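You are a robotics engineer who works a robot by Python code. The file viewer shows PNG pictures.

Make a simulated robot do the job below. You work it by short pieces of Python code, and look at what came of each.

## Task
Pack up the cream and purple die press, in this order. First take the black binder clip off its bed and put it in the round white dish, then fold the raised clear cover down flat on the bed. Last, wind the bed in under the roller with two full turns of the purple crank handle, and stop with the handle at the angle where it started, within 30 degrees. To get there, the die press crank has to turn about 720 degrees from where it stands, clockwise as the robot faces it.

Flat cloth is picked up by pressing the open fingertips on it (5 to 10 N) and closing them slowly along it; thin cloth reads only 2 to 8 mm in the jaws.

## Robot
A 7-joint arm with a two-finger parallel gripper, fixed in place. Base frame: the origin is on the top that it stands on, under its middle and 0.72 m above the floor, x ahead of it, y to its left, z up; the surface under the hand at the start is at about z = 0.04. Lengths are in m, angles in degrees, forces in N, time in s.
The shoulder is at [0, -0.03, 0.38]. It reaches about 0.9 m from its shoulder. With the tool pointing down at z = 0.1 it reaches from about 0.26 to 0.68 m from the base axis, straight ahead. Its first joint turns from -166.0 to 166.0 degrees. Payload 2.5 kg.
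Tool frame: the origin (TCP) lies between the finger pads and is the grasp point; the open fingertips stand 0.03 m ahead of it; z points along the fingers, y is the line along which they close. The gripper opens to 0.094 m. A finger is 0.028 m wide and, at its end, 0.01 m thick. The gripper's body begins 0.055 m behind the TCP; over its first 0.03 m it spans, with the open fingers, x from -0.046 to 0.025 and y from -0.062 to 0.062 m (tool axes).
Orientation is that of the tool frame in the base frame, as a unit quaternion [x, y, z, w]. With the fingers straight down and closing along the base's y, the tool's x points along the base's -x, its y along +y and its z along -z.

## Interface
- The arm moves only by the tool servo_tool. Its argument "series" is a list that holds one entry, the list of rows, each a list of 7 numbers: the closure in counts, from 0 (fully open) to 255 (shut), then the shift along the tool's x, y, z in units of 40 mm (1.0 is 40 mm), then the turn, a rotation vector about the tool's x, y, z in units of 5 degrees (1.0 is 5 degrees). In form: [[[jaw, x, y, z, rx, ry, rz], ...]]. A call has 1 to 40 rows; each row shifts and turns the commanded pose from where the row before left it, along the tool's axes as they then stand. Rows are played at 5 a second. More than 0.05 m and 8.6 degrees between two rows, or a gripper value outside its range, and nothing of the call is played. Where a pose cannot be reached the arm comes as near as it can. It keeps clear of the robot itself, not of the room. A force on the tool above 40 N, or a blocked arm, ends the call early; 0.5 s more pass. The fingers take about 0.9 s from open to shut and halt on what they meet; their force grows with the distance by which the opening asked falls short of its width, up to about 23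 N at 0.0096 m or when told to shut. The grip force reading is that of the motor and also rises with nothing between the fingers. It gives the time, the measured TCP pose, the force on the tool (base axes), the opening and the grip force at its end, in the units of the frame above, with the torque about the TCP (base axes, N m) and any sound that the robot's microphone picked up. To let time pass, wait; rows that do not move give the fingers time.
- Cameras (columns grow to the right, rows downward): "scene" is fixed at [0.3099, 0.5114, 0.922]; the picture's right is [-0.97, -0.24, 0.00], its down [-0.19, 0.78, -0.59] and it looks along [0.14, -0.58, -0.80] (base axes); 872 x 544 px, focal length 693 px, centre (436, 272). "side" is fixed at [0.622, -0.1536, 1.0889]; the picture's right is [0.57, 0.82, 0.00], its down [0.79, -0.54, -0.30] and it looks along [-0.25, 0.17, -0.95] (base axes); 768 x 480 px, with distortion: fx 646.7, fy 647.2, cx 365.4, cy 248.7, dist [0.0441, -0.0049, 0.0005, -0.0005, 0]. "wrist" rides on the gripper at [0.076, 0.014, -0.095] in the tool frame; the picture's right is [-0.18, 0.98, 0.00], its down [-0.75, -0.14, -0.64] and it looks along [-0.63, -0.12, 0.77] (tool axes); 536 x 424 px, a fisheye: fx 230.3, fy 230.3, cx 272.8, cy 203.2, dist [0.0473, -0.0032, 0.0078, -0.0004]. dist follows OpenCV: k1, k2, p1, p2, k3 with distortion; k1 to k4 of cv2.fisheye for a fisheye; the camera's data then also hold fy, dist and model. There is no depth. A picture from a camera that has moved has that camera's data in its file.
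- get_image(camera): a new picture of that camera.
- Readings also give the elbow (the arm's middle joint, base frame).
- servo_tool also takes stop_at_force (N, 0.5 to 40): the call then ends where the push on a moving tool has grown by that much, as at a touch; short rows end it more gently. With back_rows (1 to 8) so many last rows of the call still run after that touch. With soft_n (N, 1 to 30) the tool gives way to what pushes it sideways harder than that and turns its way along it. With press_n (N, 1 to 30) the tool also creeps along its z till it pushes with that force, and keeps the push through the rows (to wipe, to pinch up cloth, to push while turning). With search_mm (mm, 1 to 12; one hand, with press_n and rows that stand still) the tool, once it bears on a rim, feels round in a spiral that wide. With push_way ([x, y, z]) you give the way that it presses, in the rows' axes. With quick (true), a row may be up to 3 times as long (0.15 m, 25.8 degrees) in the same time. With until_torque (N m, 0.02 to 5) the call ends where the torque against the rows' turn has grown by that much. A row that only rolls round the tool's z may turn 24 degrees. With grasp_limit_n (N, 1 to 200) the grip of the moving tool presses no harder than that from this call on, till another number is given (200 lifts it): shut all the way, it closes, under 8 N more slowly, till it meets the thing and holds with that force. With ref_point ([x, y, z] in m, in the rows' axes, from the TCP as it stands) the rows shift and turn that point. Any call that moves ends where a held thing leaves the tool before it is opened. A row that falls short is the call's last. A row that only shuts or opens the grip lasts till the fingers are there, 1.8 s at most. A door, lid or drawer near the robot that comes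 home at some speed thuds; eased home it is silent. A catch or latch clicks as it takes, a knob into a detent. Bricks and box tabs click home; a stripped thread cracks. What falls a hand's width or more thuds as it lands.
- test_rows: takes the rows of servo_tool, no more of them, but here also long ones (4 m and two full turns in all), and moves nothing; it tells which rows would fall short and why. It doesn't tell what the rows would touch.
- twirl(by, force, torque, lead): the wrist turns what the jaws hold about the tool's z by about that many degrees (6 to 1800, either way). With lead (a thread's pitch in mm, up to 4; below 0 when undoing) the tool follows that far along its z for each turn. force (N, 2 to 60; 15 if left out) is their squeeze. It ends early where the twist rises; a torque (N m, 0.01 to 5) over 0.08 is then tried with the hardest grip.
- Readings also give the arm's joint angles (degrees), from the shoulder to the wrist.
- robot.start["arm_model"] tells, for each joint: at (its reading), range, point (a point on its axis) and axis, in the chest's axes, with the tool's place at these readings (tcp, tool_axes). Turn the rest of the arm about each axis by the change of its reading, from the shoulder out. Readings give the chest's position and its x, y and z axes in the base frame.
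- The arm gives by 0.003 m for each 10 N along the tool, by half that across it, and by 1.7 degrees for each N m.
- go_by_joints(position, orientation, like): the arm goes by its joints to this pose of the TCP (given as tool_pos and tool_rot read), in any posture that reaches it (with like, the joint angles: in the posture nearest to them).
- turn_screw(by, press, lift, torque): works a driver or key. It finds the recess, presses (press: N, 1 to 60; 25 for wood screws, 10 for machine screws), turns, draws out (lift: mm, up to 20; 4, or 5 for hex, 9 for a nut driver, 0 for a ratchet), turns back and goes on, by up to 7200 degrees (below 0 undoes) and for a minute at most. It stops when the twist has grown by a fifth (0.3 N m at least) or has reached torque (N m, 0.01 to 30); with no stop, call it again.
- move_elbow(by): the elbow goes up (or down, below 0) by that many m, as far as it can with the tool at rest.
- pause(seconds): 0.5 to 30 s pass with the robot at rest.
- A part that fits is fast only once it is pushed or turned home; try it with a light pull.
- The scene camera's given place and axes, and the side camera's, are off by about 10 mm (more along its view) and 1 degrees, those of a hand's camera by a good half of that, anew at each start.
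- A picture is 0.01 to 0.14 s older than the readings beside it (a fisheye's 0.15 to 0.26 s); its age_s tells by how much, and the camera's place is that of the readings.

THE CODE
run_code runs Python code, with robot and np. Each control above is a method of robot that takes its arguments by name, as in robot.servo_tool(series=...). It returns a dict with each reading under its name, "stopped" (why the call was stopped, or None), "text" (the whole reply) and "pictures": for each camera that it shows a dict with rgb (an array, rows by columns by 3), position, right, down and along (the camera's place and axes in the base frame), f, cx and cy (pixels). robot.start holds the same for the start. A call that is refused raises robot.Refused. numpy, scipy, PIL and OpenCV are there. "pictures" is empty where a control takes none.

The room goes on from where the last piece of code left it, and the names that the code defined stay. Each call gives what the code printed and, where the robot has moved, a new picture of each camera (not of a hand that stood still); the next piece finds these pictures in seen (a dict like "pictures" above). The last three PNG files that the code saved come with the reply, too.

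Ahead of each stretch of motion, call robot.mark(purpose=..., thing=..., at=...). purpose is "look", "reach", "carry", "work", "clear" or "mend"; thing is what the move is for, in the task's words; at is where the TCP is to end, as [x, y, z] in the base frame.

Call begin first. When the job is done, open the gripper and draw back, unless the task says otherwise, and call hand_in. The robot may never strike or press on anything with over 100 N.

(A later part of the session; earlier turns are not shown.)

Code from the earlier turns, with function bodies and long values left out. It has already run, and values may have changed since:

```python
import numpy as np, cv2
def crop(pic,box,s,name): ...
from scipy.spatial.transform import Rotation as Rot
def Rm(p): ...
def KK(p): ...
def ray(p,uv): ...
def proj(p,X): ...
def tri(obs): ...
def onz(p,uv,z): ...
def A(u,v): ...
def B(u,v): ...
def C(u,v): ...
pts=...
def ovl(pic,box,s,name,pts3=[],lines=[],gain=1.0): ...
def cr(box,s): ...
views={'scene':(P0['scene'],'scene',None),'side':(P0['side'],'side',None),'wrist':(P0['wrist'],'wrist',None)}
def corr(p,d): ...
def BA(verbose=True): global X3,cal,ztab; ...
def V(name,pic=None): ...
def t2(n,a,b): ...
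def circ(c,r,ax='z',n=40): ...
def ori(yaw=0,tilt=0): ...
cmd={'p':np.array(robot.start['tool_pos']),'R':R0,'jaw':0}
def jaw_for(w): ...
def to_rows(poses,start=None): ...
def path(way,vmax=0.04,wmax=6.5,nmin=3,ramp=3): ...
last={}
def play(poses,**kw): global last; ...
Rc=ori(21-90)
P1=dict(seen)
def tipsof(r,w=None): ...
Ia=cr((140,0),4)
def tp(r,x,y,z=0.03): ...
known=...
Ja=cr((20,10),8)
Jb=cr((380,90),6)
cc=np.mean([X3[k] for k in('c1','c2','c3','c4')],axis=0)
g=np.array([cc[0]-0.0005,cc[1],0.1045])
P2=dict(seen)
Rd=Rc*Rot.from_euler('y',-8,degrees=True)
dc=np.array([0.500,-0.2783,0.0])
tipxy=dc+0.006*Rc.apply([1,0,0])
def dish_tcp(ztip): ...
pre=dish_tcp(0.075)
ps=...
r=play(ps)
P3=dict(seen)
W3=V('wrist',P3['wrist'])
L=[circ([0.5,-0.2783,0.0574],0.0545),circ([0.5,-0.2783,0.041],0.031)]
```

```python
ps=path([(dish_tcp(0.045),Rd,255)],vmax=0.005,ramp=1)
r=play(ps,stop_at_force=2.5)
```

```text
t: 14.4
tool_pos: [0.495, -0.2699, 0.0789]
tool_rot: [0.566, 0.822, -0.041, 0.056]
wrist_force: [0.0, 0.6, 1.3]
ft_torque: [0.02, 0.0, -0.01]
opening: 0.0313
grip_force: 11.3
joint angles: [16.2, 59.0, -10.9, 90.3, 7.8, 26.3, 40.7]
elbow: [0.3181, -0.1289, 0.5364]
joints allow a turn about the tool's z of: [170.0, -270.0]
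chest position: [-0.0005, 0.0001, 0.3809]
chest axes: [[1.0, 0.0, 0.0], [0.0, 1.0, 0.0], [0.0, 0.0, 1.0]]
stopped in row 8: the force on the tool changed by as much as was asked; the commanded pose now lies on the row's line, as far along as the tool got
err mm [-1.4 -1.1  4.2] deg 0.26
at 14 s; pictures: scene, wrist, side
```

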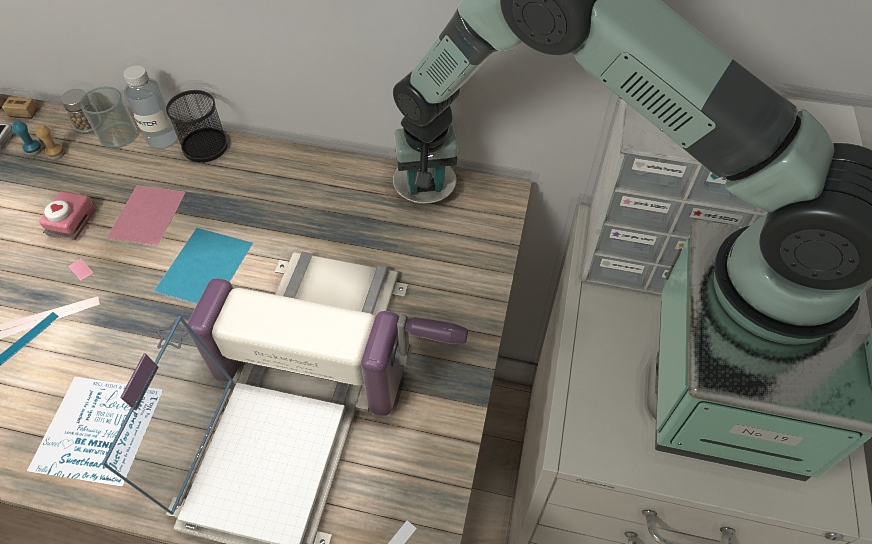

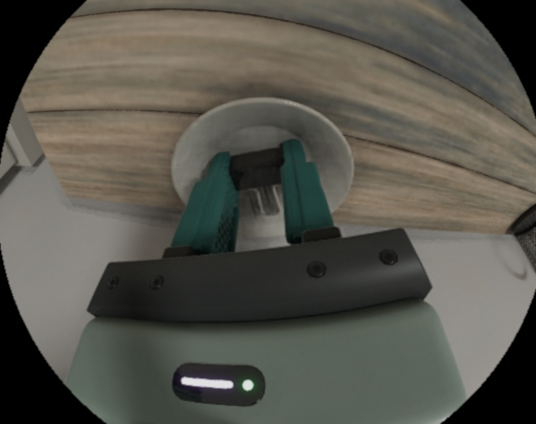

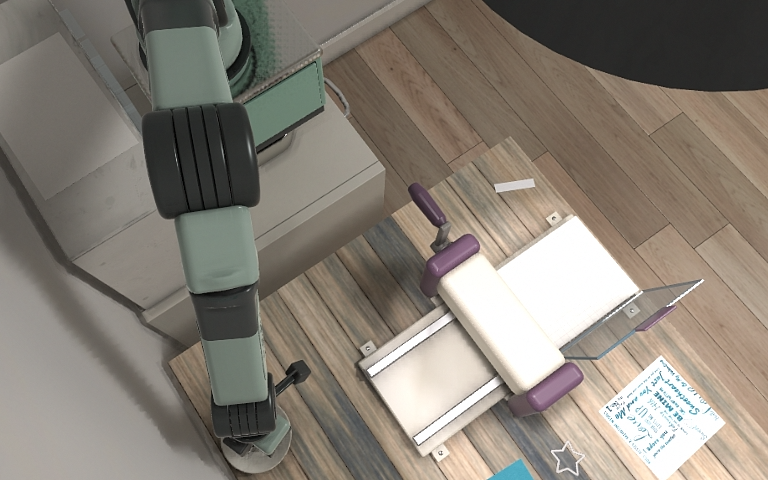

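```python
cmd.update(p=np.array([*dish_tcp(0.045)[:2],0.0789]),R=Rd)
views['w2']=(P2['wrist'],'wrist',None)
Ka=cr((550,260),7);Kb=cr((95,305),5)
pts['tab_top-y']=dict(scene=Kb(250,242),side=Ka(668,494),wrist=C(720,741))
pts['tab_top+y']=dict(scene=Kb(132,463),side=Ka(886,324))
pts['cov_top+y']=dict(scene=Kb(44,796),side=Ka(1076,139))
pts['cov_top-y']=dict(scene=Kb(425,58),side=Ka(334,690),wrist=C(618,726))
pts['cov_bot-y']=dict(scene=Kb(682,380),w1=Ia(712,940)); pts.pop('cov_bot-y')
BA(False)
for k in X3:
    if k[:3] in('tab','cov','bed','han'): print(k,X3[k].round(4))
S,D=V('scene'),V('side')
W2=V('wrist',P2['wrist']);W1=V('wrist',P1['wrist'])
hx,hz=0.6635,0.0765
def cover(a,hx=hx,hz=hz,n0=0.0015,n1=0.0055):
    u=np.array([-np.cos(np.radians(a)),0,np.sin(np.radians(a))]); n=np.array([np.sin(np.radians(a)),0,np.cos(np.radians(a))])
    f=lambda r,y,t:np.array([hx,y,hz])+r*u+t*n
    L=[]
    for t in (n0,n1):
        L.append([f(0,.162,t),f(.158,.162,t),f(.158,.347,t),f(0,.347,t),f(0,.162,t)])
        L.append([f(.152,.226,t),f(.179,.226,t),f(.179,.284,t),f(.152,.284,t),f(.152,.226,t)])
    return L
ovl(S,(95,305,245,525),5,'a.png',lines=cover(100)+cover(0))
ovl(D,(550,260,720,375),7,'b.png',lines=cover(100))
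ovl(W2,(330,60,480,260),6,'c.png',[(hx,y,hz) for y in np.arange(.16,.35,.02)],gain=1.2)
```

```text
cov_top-y [0.6936 0.1617 0.2322]
cov_top+y [0.6933 0.3471 0.2329]
cov_bot+y [0.6673 0.3461 0.0768]
tab_top-y [0.6988 0.2267 0.2543]
tab_top+y [0.6983 0.2815 0.2547]
hand_end [0.3567 0.1089 0.2277]
tablecorner [ 0.3202 -0.3342  0.0366]
bed+x+y [0.664  0.3483 0.0636]
bed-x+y [0.5074 0.3488 0.0693]
bed+x-y [0.6605 0.1628 0.0715]
at 14 s; pictures: a.png, b.png, c.png
```

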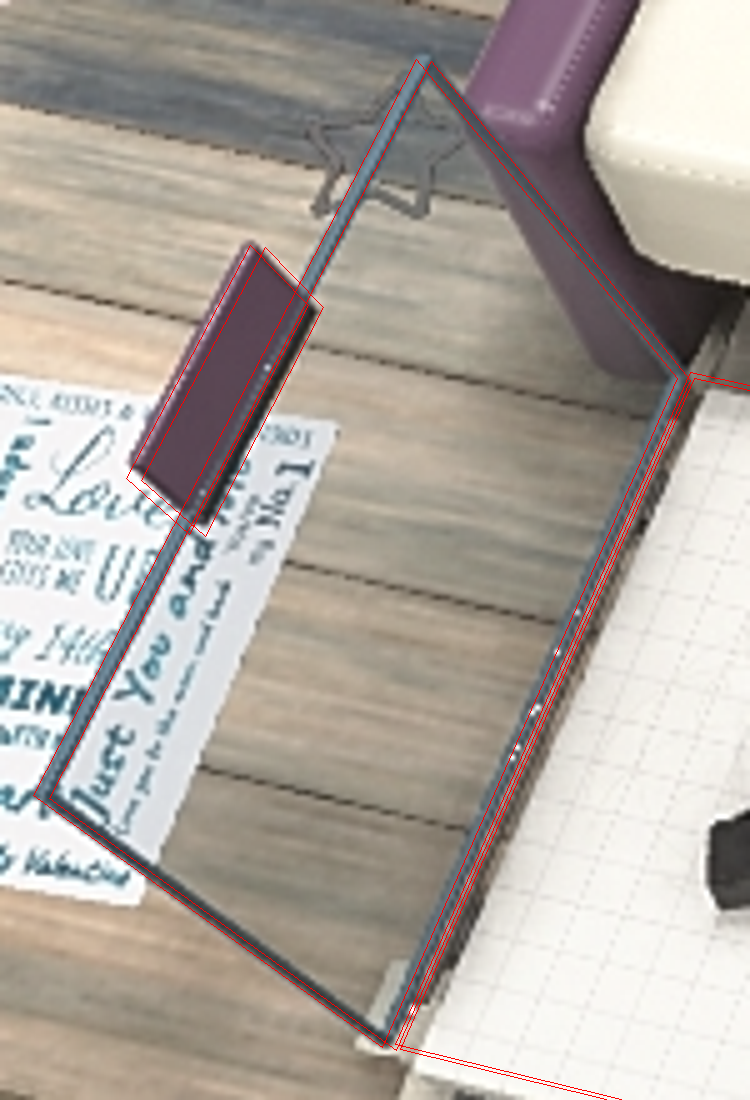

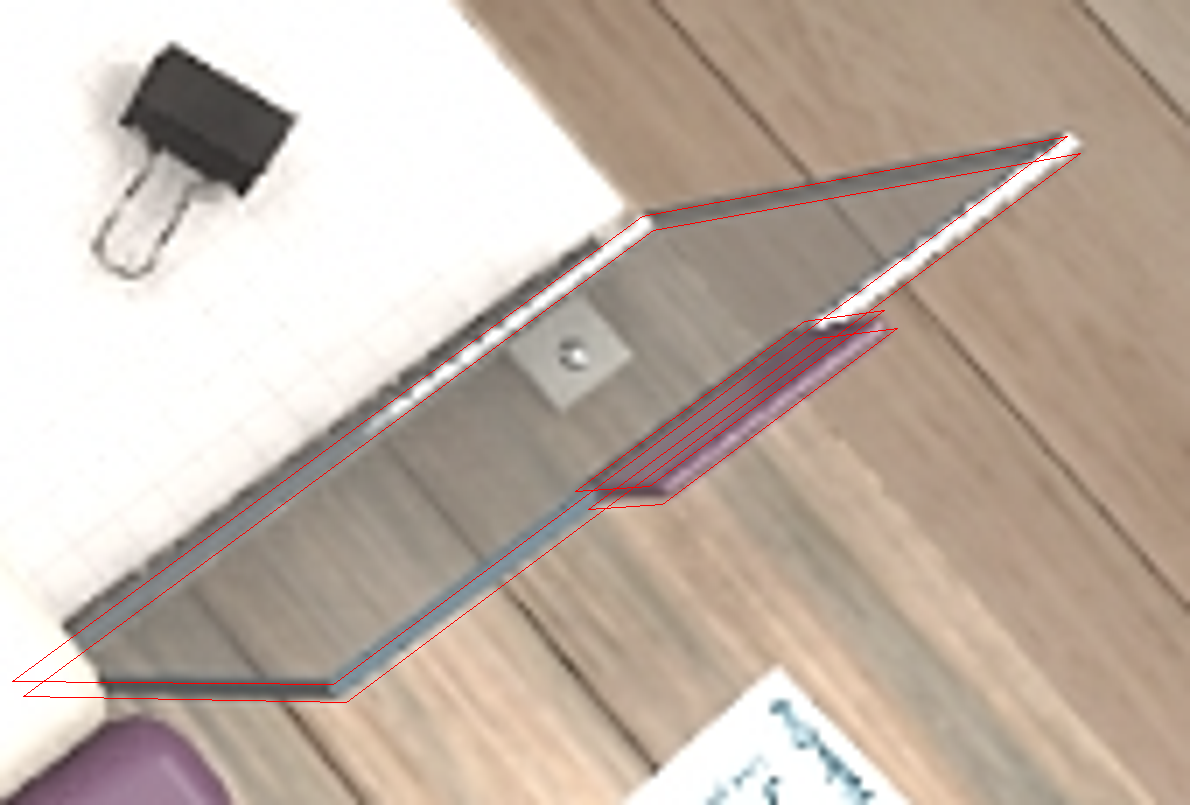

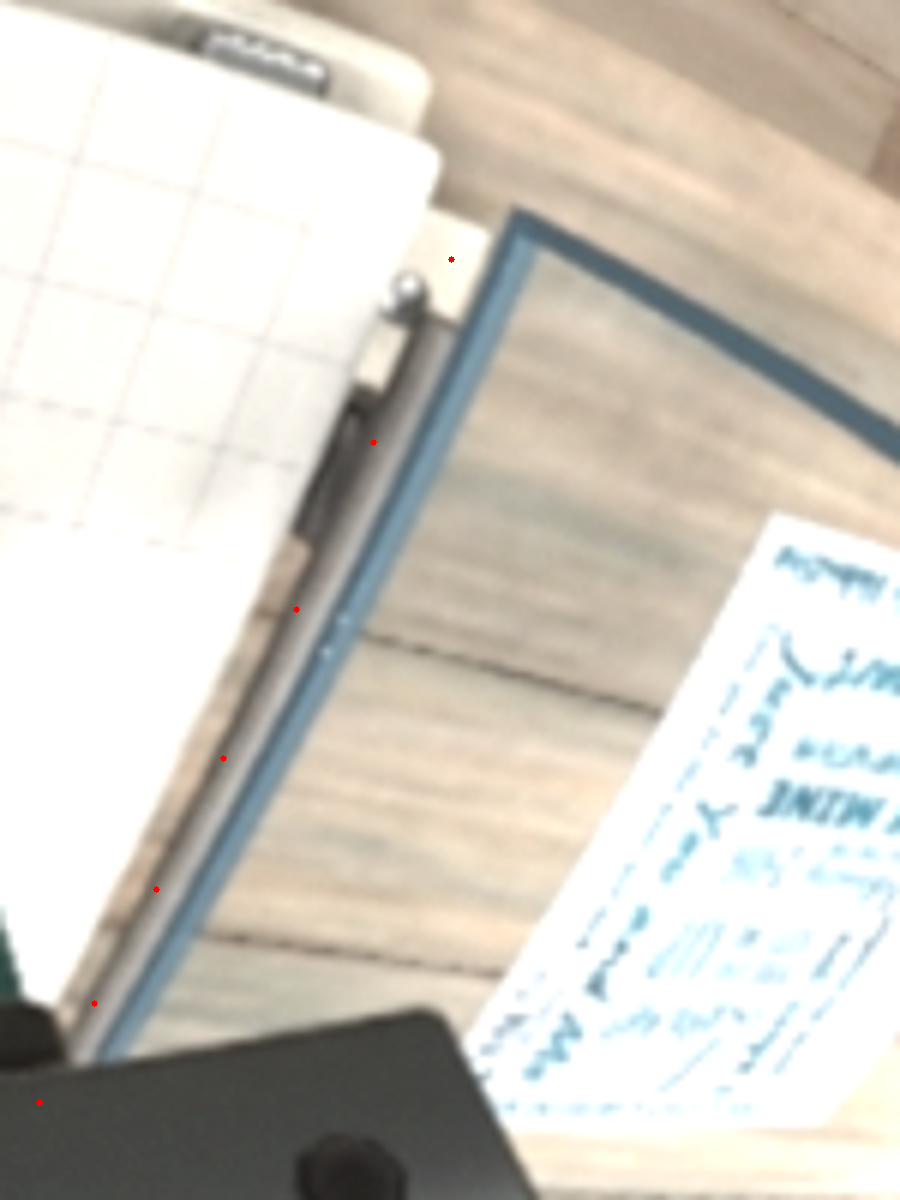

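```python
HX,HZ,TY=0.667,0.0725,0.254
def covpose(a,t,rq=0.1775,d=0.007):
    Q=np.array([HX-rq*np.cos(np.radians(a)),TY,HZ+rq*np.sin(np.radians(a))]); R=ori(0,t)
    return Q-R.apply([0,0,0.03-d]),R
pg,Rg=covpose(99.7,27); print(pg,Rg.as_matrix().round(2))
pre=pg-Rg.apply([0,0,0.04])
p0=cmd['p'].copy(); j1=jaw_for(0.042)
save=dict(cmd); cmd['jaw']=j1
up=p0+[-0.002,0.008,0.06]
ps=path([(up,Rd,j1),((0.52,-0.18,0.235),ori(-58,4),jaw_for(0.055)),((0.585,0.03,0.31),ori(-25,16),jaw_for(0.07)),((0.64,0.21,0.328),ori(-3,26),jaw_for(0.08)),(pre,Rg,jaw_for(0.08))])
cmd.update(save)
print(len(ps)); print(np.round([p[0] for p in ps],3))
arc=[(*covpose(a,t),100) for a,t in zip(np.linspace(99.7,0,14),np.linspace(27,48,14))]
print(robot.test_rows(series=[to_rows(ps+arc)])['text'])
```

```text
[0.68646508 0.254      0.26795552] [[-0.89  0.    0.45]
 [ 0.    1.    0.  ]
 [-0.45  0.   -0.89]]
20
[[ 0.496 -0.269  0.089]
 [ 0.495 -0.267  0.108]
 [ 0.494 -0.261  0.138]
 [ 0.498 -0.245  0.173]
 [ 0.507 -0.22   0.203]
 [ 0.517 -0.191  0.228]
 [ 0.527 -0.158  0.248]
 [ 0.537 -0.124  0.265]
 [ 0.548 -0.089  0.279]
 [ 0.56  -0.053  0.291]
 [ 0.571 -0.016  0.301]
 [ 0.582  0.021  0.309]
 [ 0.593  0.059  0.314]
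 [ 0.603  0.097  0.319]
 [ 0.614  0.135  0.324]
 [ 0.625  0.172  0.327]
 [ 0.64   0.209  0.328]
 [ 0.654  0.234  0.319]
 [ 0.663  0.247  0.309]
 [ 0.668  0.254  0.304]]
every row is in reach
at 14 s; pictures: scene, wrist, side
```

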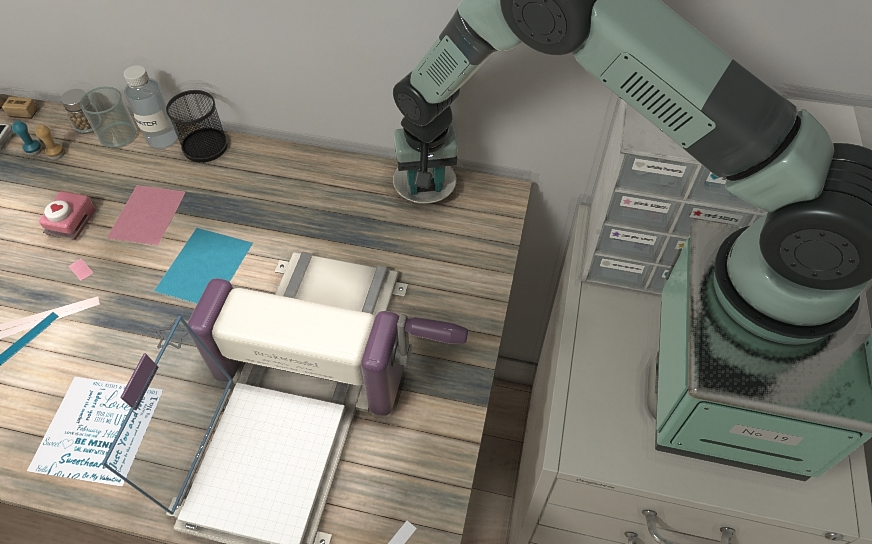

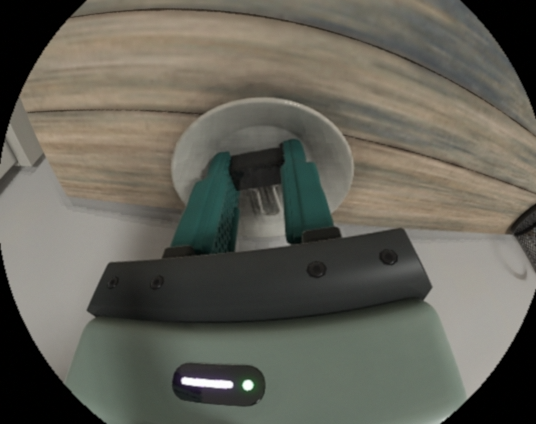

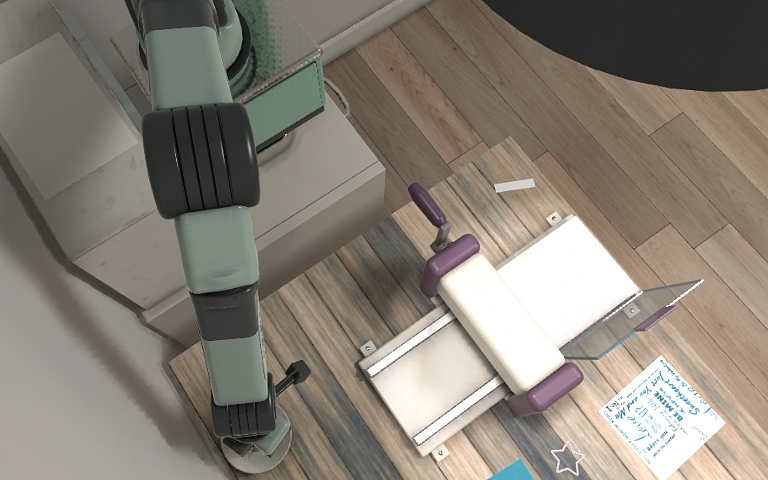

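```python
robot.mark(purpose='clear',thing='black binder clip',at=up.tolist())
r=play([(p0,Rd,j1)])
robot.mark(purpose='reach',thing='purple tab of the clear cover',at=pg.tolist())
r=play(ps)
```

```text
t: 15.1
tool_pos: [0.4949, -0.2699, 0.0791]
tool_rot: [0.565, 0.822, -0.04, 0.056]
wrist_force: [0.0, -0.2, 1.0]
mean force: [-0.07, -0.12, 0.93]
ft_torque: [0.02, -0.02, 0.03]
opening: 0.0406
grip_force: 0.0
joint angles: [16.3, 58.9, -10.9, 90.3, 7.8, 26.3, 40.7]
elbow: [0.3181, -0.1289, 0.5364]
joints allow a turn about the tool's z of: [170.0, -270.0]
chest position: [-0.0005, 0.0001, 0.3809]
chest axes: [[1.0, 0.0, 0.0], [0.0, 1.0, 0.0], [0.0, 0.0, 1.0]]
err mm [-1.5 -1.1  0.2] deg 0.18
t: 19.7
tool_pos: [0.6685, 0.2537, 0.3056]
tool_rot: [0.002, 0.972, -0.001, 0.234]
wrist_force: [0.3, 0.8, 0.5]
ft_torque: [-0.04, 0.02, -0.02]
opening: 0.0799
grip_force: 0.2
joint angles: [-27.3, 55.4, -2.2, 53.4, -13.5, 47.5, 33.6]
elbow: [0.2877, 0.1183, 0.5597]
joints allow a turn about the tool's z of: [160.0, -220.0]
chest position: [-0.0005, 0.0001, 0.3809]
chest axes: [[1.0, 0.0, 0.0], [0.0, 1.0, 0.0], [0.0, 0.0, 1.0]]
err mm [ 0.2 -0.3  2. ] deg 0.27
at 20 s; pictures: scene, wrist, side
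```

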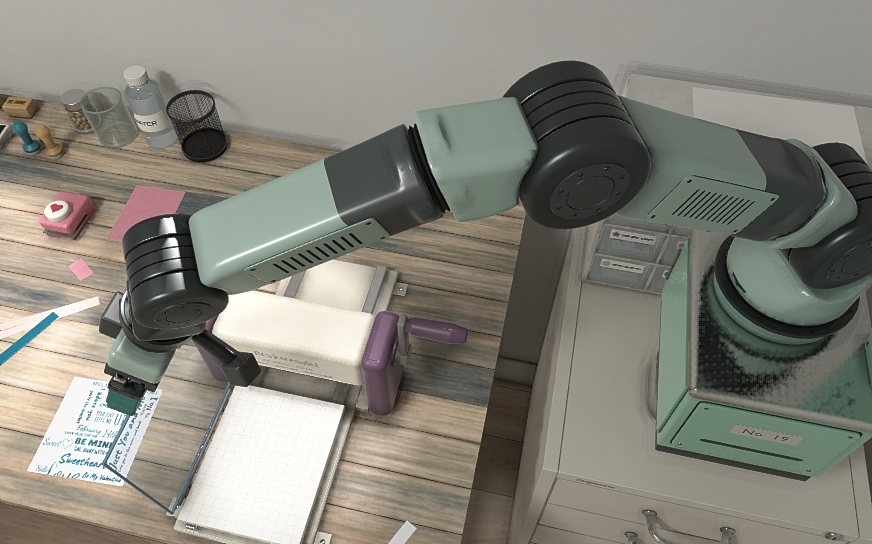

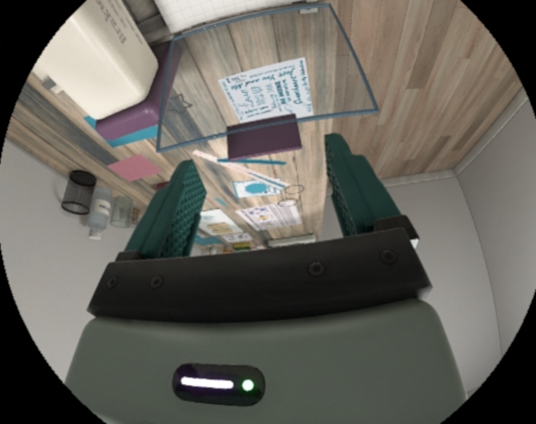

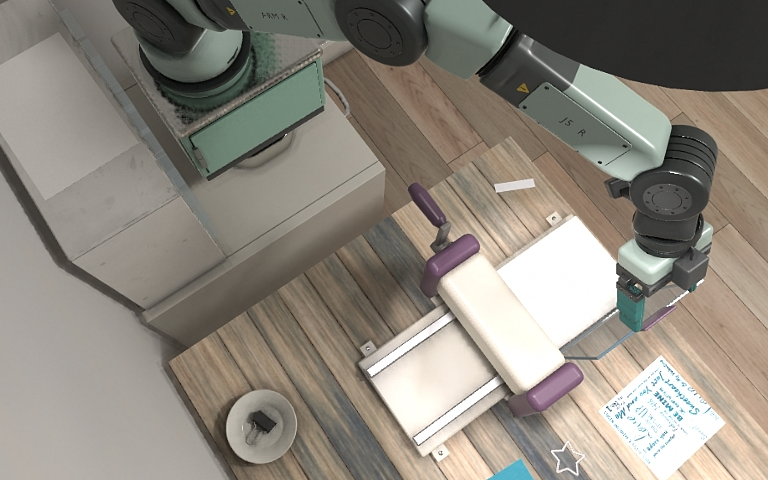

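```python
P4=dict(seen); r4=last
D4=V('side',P4['side']); W4=V('wrist',P4['wrist'])
print(onz(D4,(261.5,426.3),0.0574).round(4), onz(D4,(256,436),0.0574).round(4))
ovl(D4,(210,380,310,480),8,'a.png',lines=L)
ovl(W4,(140,0,400,200),5,'b.png',tipsof(r4),lines=cover(99.7,HX,HZ,-0.002,0.002)[:0]+[[X3['tab_top-y'],X3['tab_top+y']],[X3['cov_top-y'],X3['cov_top+y'],X3['cov_bot+y']]],gain=1.4)
ovl(D4,(600,230,720,370),7,'c.png',tipsof(r4))
```

```text
[ 0.4931 -0.2643  0.0574] [ 0.5004 -0.2786  0.0574]
at 20 s; pictures: a.png, b.png, c.png
```

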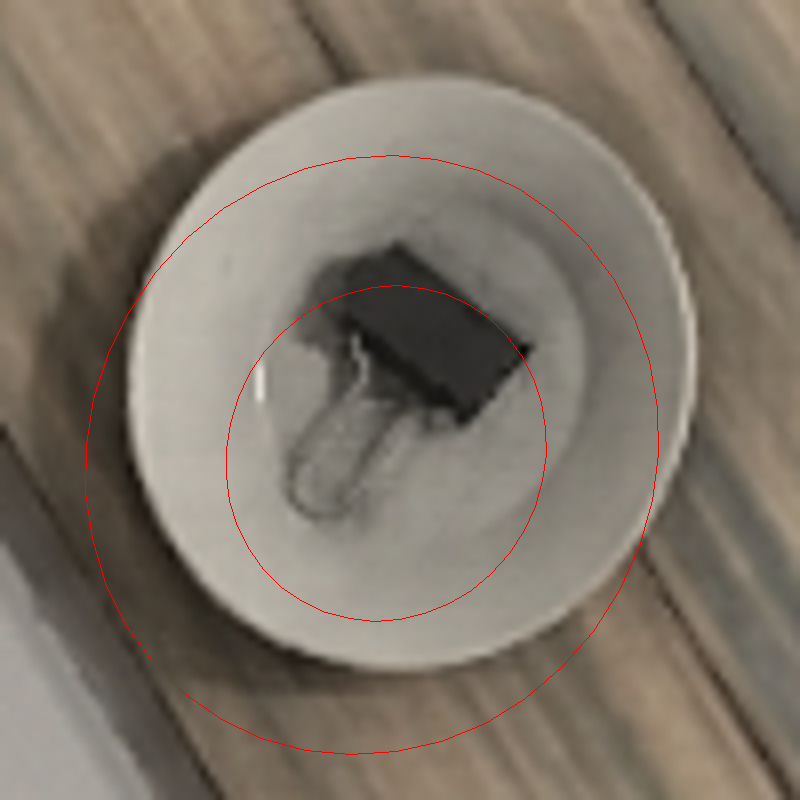

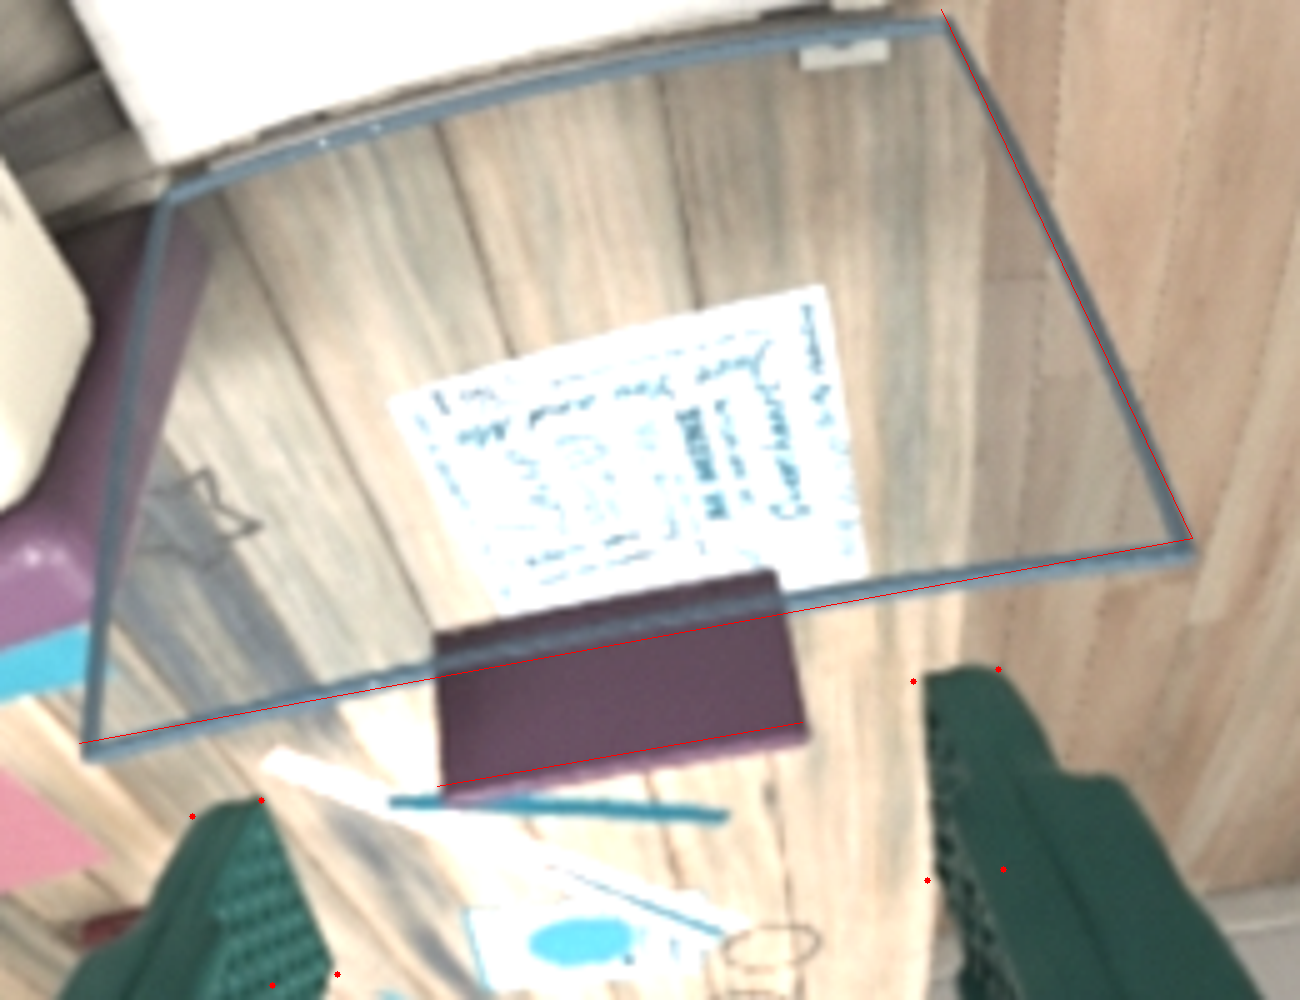

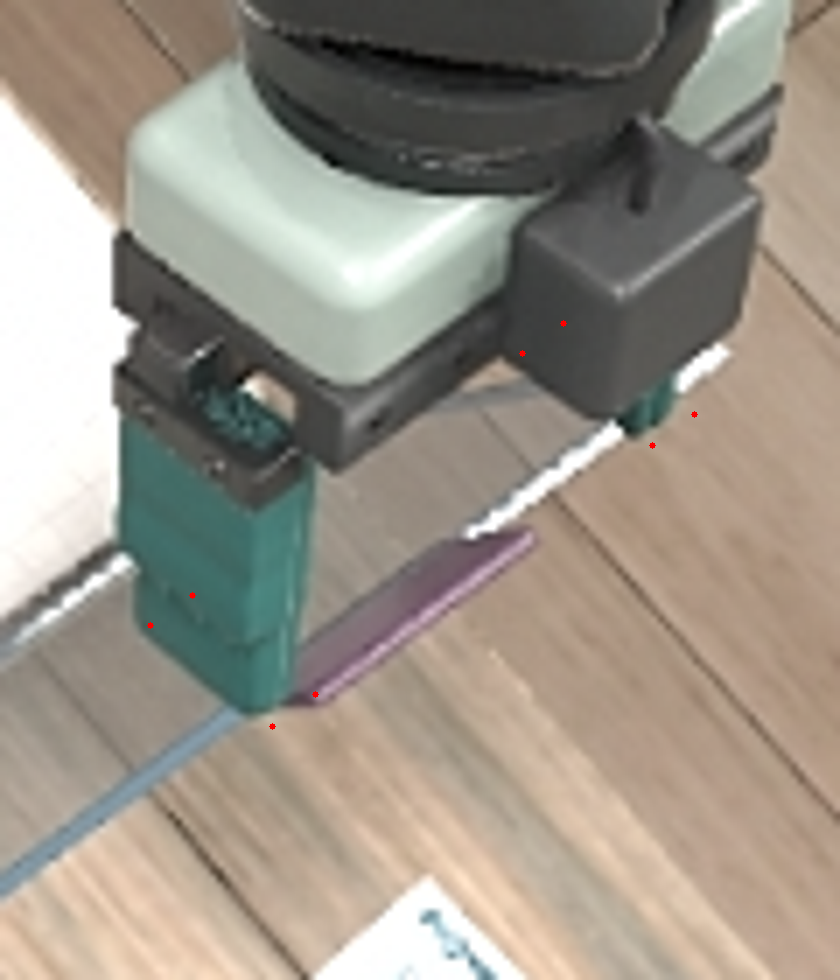

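```python
views['w4']=(P4['wrist'],'wrist',None)
La=cr((140,0),5);Lc=cr((600,230),7)
h=r4['opening']/2
known+=[('w4',tp(r4,.014,-h),La(262,799),1),('w4',tp(r4,-.014,-h),La(333,967),1),('w4',tp(r4,.014,h),La(924,676),1),
 ('side',tp(r4,-.014,h),Lc(632,438),1),('side',tp(r4,-.014,-h-.01),Lc(252,720),1)]
pts['tab_top-y']['w4']=La(443,799);pts['tab_top+y']['w4']=La(808,737)
pts['cov_top-y']['w4']=La(85,756);pts['cov_top+y']['w4']=La(1192,555)
pts['cov_bot+y']['w4']=La(948,18);pts['cov_bot+y']['w2']=cr((330,60),6)(520,213)
pts['cov_bot-y']=dict(scene=Kb(682,380),w4=La(167,192))
pts['paper1']['w4']=La(385,400);pts['paper2']['w4']=La(824,285)
pts['bed+x-y']['w4']=La(160,166)
BA()
```

```text
scene [  0.2  -2.1 -21.8] [ 1.11 -1.24 -0.85]
side [ 0.4  0.3 -3. ] [-0.3   0.14 -0.6 ]
wrist [6.9 3.  4.3] [-0.01 -0.4  -0.56]
ztab 0.038000499076266375
scene [ 0.3 -0.1]; scene [ 0.4 -0. ]; scene [-0.2 -0.6]; side [-0.5  0.1]; side [-0.3  0.2]; wrist [ 0.9 -0.4]; wrist [1.7 1.2]; wrist [-1.9 -0.8]; wrist [-1.1  1. ]; w1 [ 1.8 -1.6]; w1 [ 2.7 -0. ]; w1 [-1.5 -0.7]; scene [ 1.9 -0.7]; scene [ 0.4 -0. ]; side [-0.   0.8]; side [-1.2  0.1]; w4 [0.4 0.2]; w4 [1.3 1.3]; w4 [-2.9  0.7]; side [1.1 0.9]; side [1.4 0.6]; 
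scr_-x-y [ 0.486  -0.0599  0.0411] [(-0.1, -0.1), (0.2, 0.1), (-0.1, -0.4)]
scr_+x-y [ 0.6819 -0.0605  0.041 ] [(0.3, -0.1), (0.2, 0.1)]
scr_-x+y [0.4869 0.3306 0.0416] [(0.1, 0.3), (0.4, 0.3), (-0.6, -0.1), (-0.1, 0.1)]
cov_top-y [0.6942 0.1622 0.2339] [(-0.0, -0.0), (0.3, -0.1), (-0.2, 0.4), (-0.2, -0.2)]
cov_top+y [0.6944 0.3475 0.2353] [(-0.6, -0.2), (-0.3, -0.2), (0.0, -0.2)]
cov_bot+y [0.6675 0.3471 0.0799] [(0.5, 0.2), (0.7, -0.1), (0.8, -0.1), (0.8, 0.0), (-1.0, 0.1), (-0.3, -0.1)]
tab_top-y [0.6996 0.2272 0.256 ] [(-0.2, 0.3), (-0.4, -0.1), (0.1, 0.8), (-0.1, -0.0)]
tab_top+y [0.6991 0.2822 0.257 ] [(-0.0, 0.0), (0.4, -0.2), (-0.2, -0.1)]
hand_end [0.3567 0.1101 0.2297] [(-0.1, 0.0), (-0.2, -0.1)]
clip [0.5923 0.2823 0.0793] [(0.2, -0.0), (0.2, -0.1), (-0.2, 0.2)]
dish [ 0.4986 -0.2779  0.058 ] [(-0.4, 0.2), (0.0, -0.7), (-0.9, 0.3)]
paper1 [0.773  0.181  0.0379] [(0.6, -0.0), (-0.1, 0.3), (0.9, 0.8), (1.0, -0.7)]
paper2 [0.7641 0.3198 0.0379] [(-0.2, 0.0), (-0.3, -0.2), (0.4, 0.0), (-0.4, -0.3)]
tablecorner [ 0.3183 -0.3327  0.0381] [(-0.2, 0.1), (-0.2, -0.1)]
strip [0.3907 0.2811 0.0374] [(-0.8, -0.1), (-0.4, 0.0), (-0.5, -0.1)]
strip2 [0.3772 0.2884 0.038 ] [(0.1, 0.4), (0.2, 0.2), (-0.0, 0.3)]
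c1 [0.5739 0.2837 0.0862] [(-1.5, -0.5), (-0.2, 0.3), (-0.5, -0.4)]
c2 [0.6033 0.2951 0.0892] [(0.3, -0.5), (0.2, 0.0), (0.1, -0.2)]
c3 [0.5796 0.2685 0.0845] [(-0.4, 0.4), (-0.1, 0.2), (-0.3, 0.2)]
c4 [0.6089 0.2803 0.0867] [(0.3, 0.2), (0.3, 0.1), (-0.0, 0.1)]
wire [0.6066 0.2433 0.0738] [(0.4, 0.3), (-0.4, -0.6), (1.9, 0.2)]
bed+x+y [0.6645 0.349  0.0652] [(-0.3, 0.5), (-0.4, -0.3), (0.0, 0.4)]
bed-x+y [0.5078 0.3499 0.0711] [(-0.0, -0.5), (0.2, 0.1)]
bed+x-y [0.6616 0.1618 0.0707] [(0.0, -0.5), (0.5, 0.1), (0.1, -1.4)]
cov_bot-y [0.6766 0.1533 0.055 ] [(0.1, -0.2), (0.3, -0.0)]
at 20 s; pictures: none, as the robot has not moved
```

```python
HX,HZ,TY=0.667,0.074,0.2547
pg,Rg=covpose(100,27)
ps=path([(pg,Rg,cmd['jaw'])],vmax=0.012,ramp=2)
r=play(ps)
if not r['stopped'] and np.linalg.norm(r['wrist_force'])<2.5:
    r=play([(pg,Rg,255)],grasp_limit_n=8)
P5=dict(r['pictures']); r5=r
```

```text
t: 21.3
tool_pos: [0.688, 0.2545, 0.2699]
tool_rot: [0.002, 0.972, -0.001, 0.234]
wrist_force: [0.5, -0.3, -0.4]
ft_torque: [0.03, 0.01, -0.04]
opening: 0.0799
grip_force: 0.0
joint angles: [-26.3, 61.9, -2.0, 46.4, -13.2, 47.9, 32.8]
elbow: [0.3058, 0.1193, 0.5191]
joints allow a turn about the tool's z of: [160.0, -220.0]
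chest position: [-0.0005, 0.0001, 0.3809]
chest axes: [[1.0, 0.0, 0.0], [0.0, 1.0, 0.0], [0.0, 0.0, 1.0]]
err mm [ 0.6 -0.2  0.6] deg 0.27
t: 23.5
tool_pos: [0.688, 0.2547, 0.2699]
tool_rot: [0.002, 0.972, -0.001, 0.234]
wrist_force: [-1.1, 0.5, 0.5]
mean force: [0.0, 0.17, 0.05]
ft_torque: [0.06, -0.04, 0.09]
opening: 0.0559
grip_force: 6.3
joint angles: [-26.3, 61.9, -1.9, 46.4, -13.2, 47.9, 32.8]
elbow: [0.3058, 0.1193, 0.5191]
joints allow a turn about the tool's z of: [160.0, -220.0]
chest position: [-0.0005, 0.0001, 0.3809]
chest axes: [[1.0, 0.0, 0.0], [0.0, 1.0, 0.0], [0.0, 0.0, 1.0]]
err mm [0.6 0.  0.6] deg 0.27
at 24 s; pictures: scene, wrist, side
```

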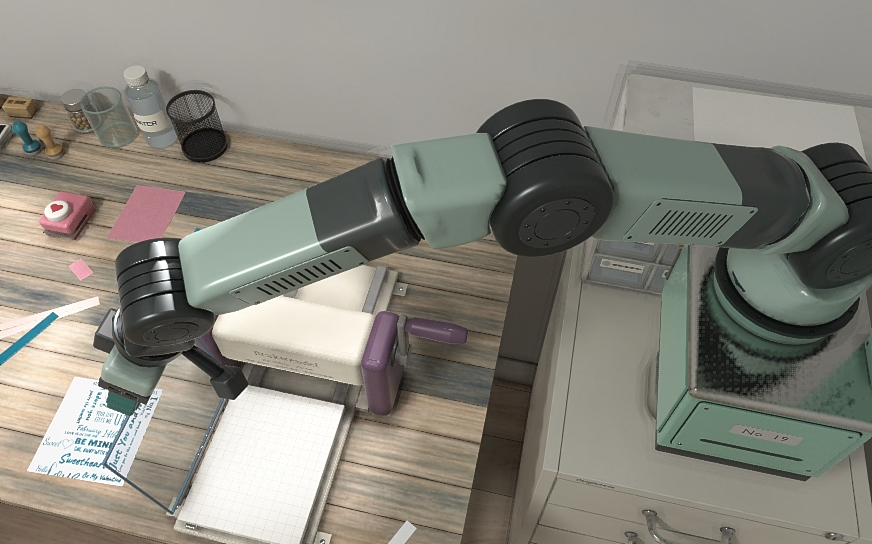

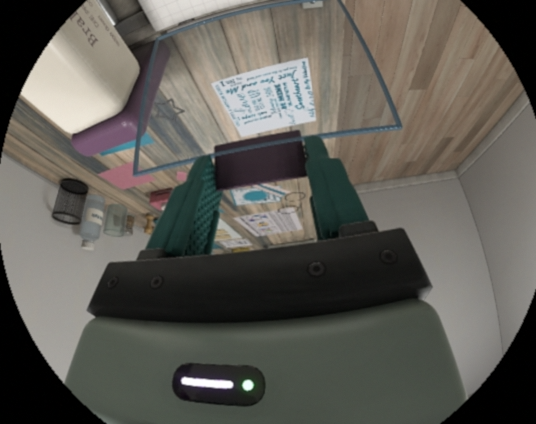

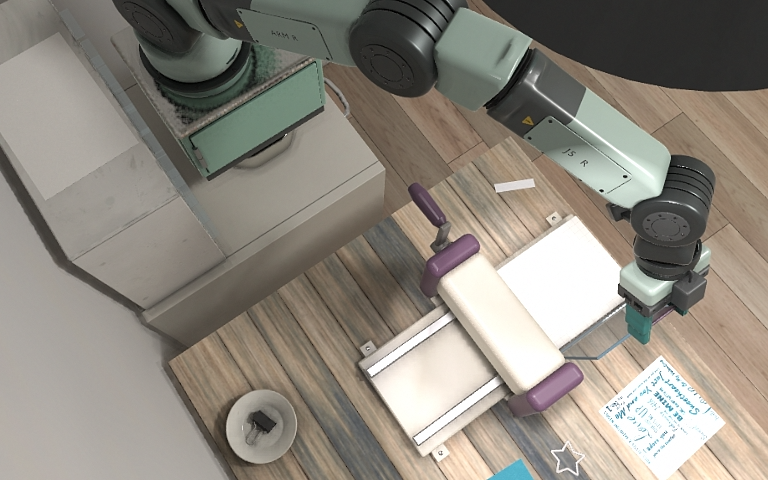

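```python
def tilt_at(a): return 27+(100-a)/100*21
def ease(n,ramp=3):
    v=np.array([min(1,(i+1)/(ramp+1),(n-i)/(ramp+1)) for i in range(n)]); return np.cumsum(v)/v.sum()
robot.mark(purpose='work',thing='clear cover, folded down by its tab',at=covpose(0,48)[0].tolist())
aa=100-(100-9)*ease(20)
ps=[(*covpose(a,tilt_at(a)),255) for a in aa]
r=play(ps)
```

```text
t: 27.8
tool_pos: [0.4768, 0.2537, 0.1188]
tool_rot: [0.0, 0.92, 0.0, 0.392]
wrist_force: [3.6, -1.1, 0.7]
ft_torque: [-0.08, -0.11, -0.01]
opening: 0.056
grip_force: 6.3
joint angles: [-77.7, 68.7, -47.7, 111.6, -9.3, -15.6, 75.1]
elbow: [0.1008, 0.3076, 0.4912]
joints allow a turn about the tool's z of: [260.0, -210.0]
chest position: [-0.0005, 0.0001, 0.3809]
chest axes: [[1.0, 0.0, 0.0], [0.0, 1.0, 0.0], [0.0, 0.0, 1.0]]
err mm [ 1.7 -1.   1.1] deg 0.05
at 28 s; pictures: scene, wrist, side
```

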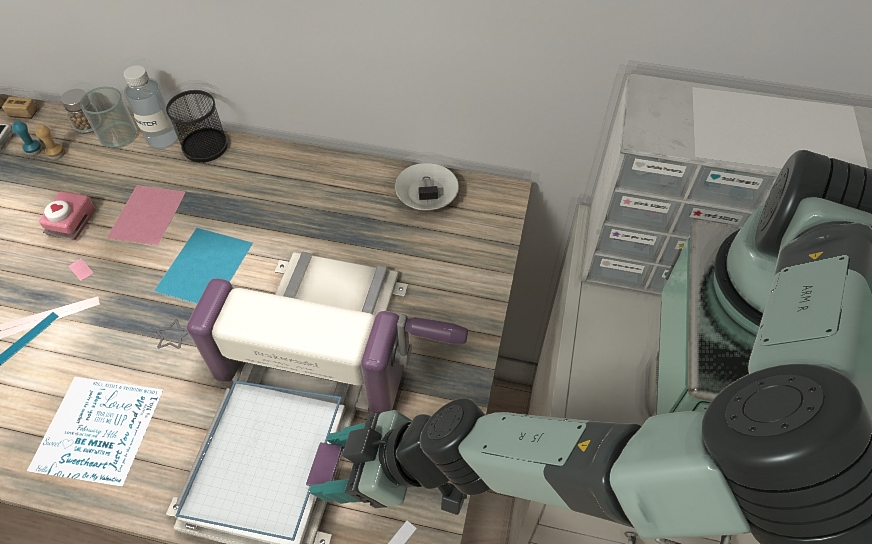

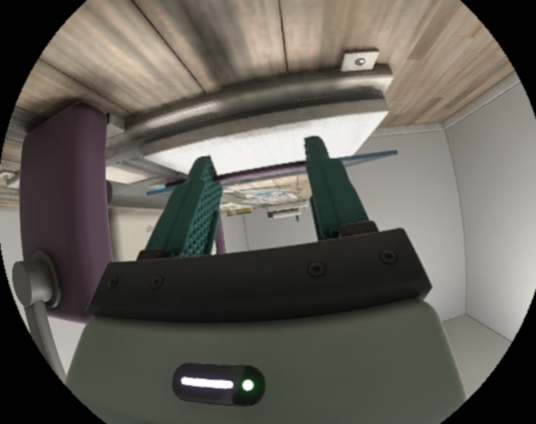

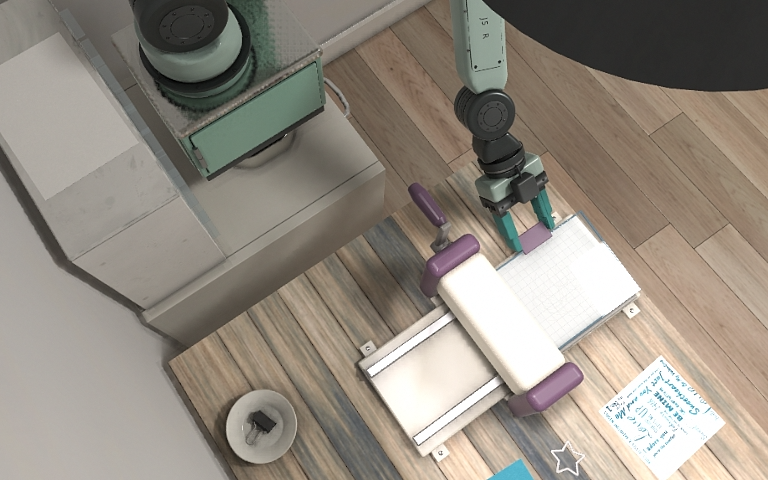

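```python
P6=dict(seen); r6=last
aa=np.linspace(9,-1.5,9)[1:]
ps=[(*covpose(a,tilt_at(a),rq=0.1768),255) for a in aa]
r=play(ps,stop_at_force=3)
P7=dict(r['pictures']); r7=r
crop(V('wrist',P7['wrist']),(100,60,430,260),4,'a.png')
crop(P7['scene'],(160,370,400,544),5,'b.png')
```

```text
t: 29.4
tool_pos: [0.474, 0.2547, 0.1041]
tool_rot: [0.001, 0.916, 0.001, 0.401]
wrist_force: [0.1, -0.1, -0.7]
ft_torque: [0.02, -0.02, 0.01]
opening: 0.0557
grip_force: 6.5
joint angles: [-78.7, 72.0, -48.1, 111.2, -6.5, -17.1, 75.4]
elbow: [0.0987, 0.3137, 0.4676]
joints allow a turn about the tool's z of: [260.0, -190.0]
chest position: [-0.0005, 0.0001, 0.3809]
chest axes: [[1.0, 0.0, 0.0], [0.0, 1.0, 0.0], [0.0, 0.0, 1.0]]
stopped in row 5: the force on the tool changed by as much as was asked; the commanded pose now lies on the row's line, as far along as the tool got
err mm [ 0.9  0.  19.4] deg 1.04
Traceback (most recent call last):
  File "code22", line 6, in <module>
    crop(V('wrist',P7['wrist']),(100,60,430,260),4,'a.png')
                   ~~^^^^^^^^^
KeyError: 'wrist'
at 29 s; pictures: scene, wrist, side
```

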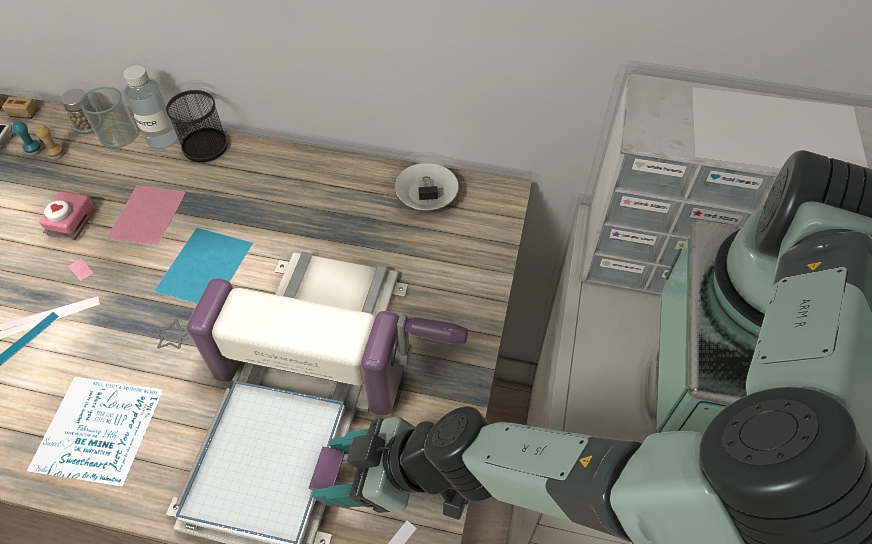

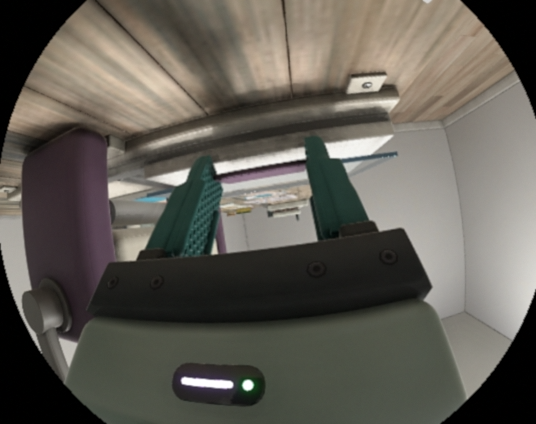

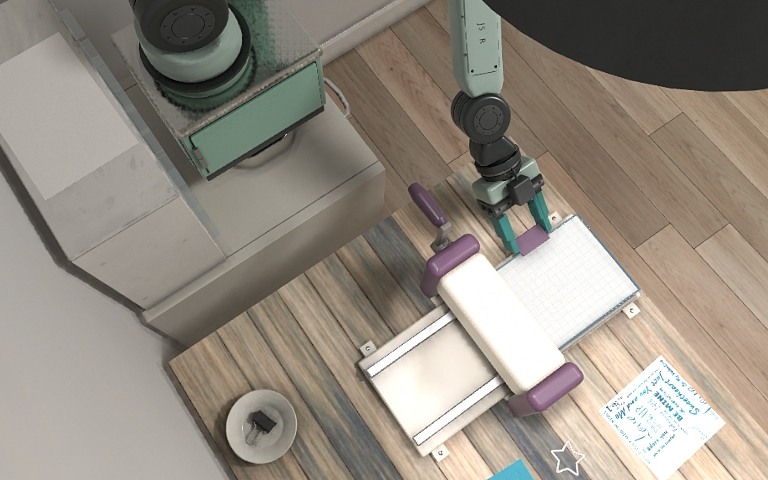

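```python
P7=dict(seen)
a_now=4.75
cmd.update(p=covpose(a_now,tilt_at(a_now),rq=0.1768)[0],R=ori(0,tilt_at(a_now))); print(cmd['p'])
aa=np.linspace(a_now,-1.5,6)[1:]
ps=[(*covpose(a,tilt_at(a),rq=0.1768),255) for a in aa]
r=play(ps,stop_at_force=3)
```

```text
[0.4739854  0.2547     0.10432572]
t: 30.3
tool_pos: [0.4739, 0.2547, 0.1036]
tool_rot: [0.0, 0.916, 0.001, 0.401]
wrist_force: [0.3, 1.4, -0.5]
ft_torque: [-0.03, 0.02, -0.05]
opening: 0.0557
grip_force: 6.3
joint angles: [-78.7, 72.0, -48.0, 111.1, -6.4, -17.1, 75.3]
elbow: [0.0987, 0.3137, 0.4676]
joints allow a turn about the tool's z of: [260.0, -190.0]
chest position: [-0.0005, 0.0001, 0.3809]
chest axes: [[1.0, 0.0, 0.0], [0.0, 1.0, 0.0], [0.0, 0.0, 1.0]]
stopped in row 2: the force on the tool changed by as much as was asked; the commanded pose now lies on the row's line, as far along as the tool got
err mm [ 0.8  0.  18.9] deg 1.04
at 30 s; pictures: scene, wrist, side
```

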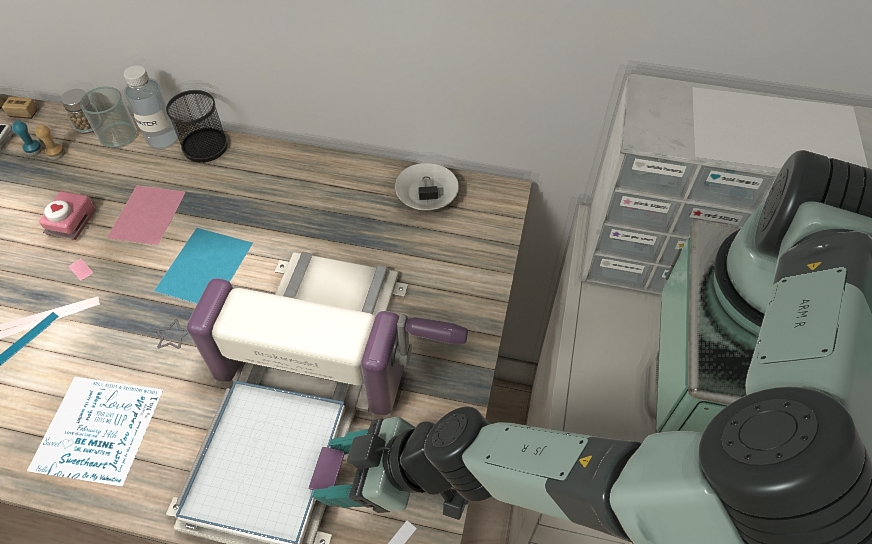

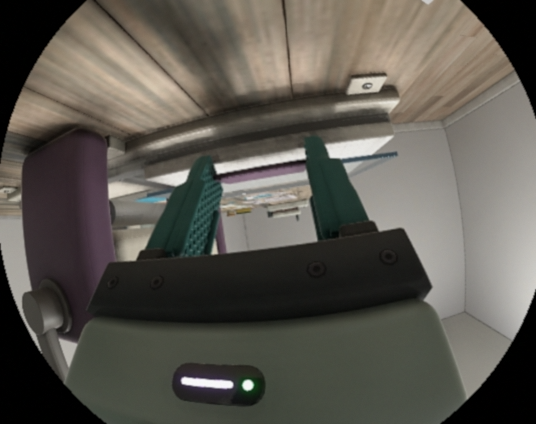

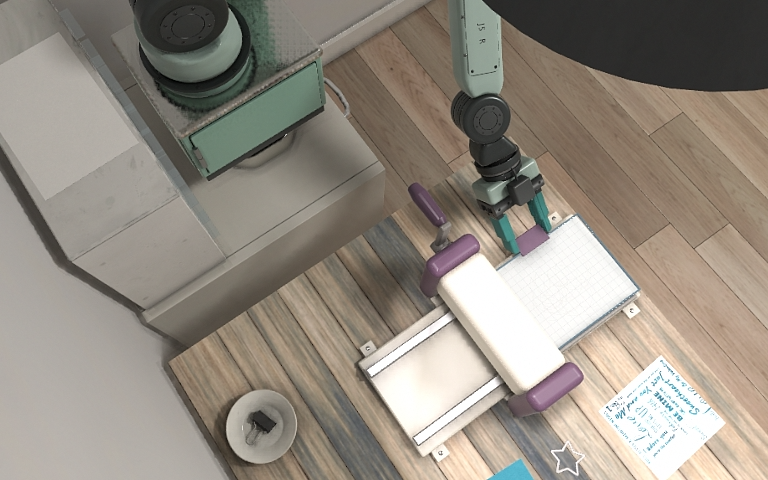

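```python
P8=dict(seen); r8=last
W8=V('wrist',P8['wrist'])
def cov2(a): 
    u=np.array([-np.cos(np.radians(a)),0,np.sin(np.radians(a))]); f=lambda r,y:np.array([HX,y,HZ])+r*u
    return [[f(0,.162),f(.163,.162),f(.163,.3475),f(0,.3475)]]
ovl(W8,(100,70,430,250),4,'a.png',[X3['bed-x+y']],lines=cov2(0)+cov2(4.6),gain=1.1)
ovl(V('scene',P8['scene']),(160,370,400,544),5,'b.png',lines=cov2(4.6))
ovl(V('side',P8['side']),(480,180,660,370),6,'c.png',lines=cov2(4.6))
```

```text
at 30 s; pictures: a.png, b.png, c.png
```

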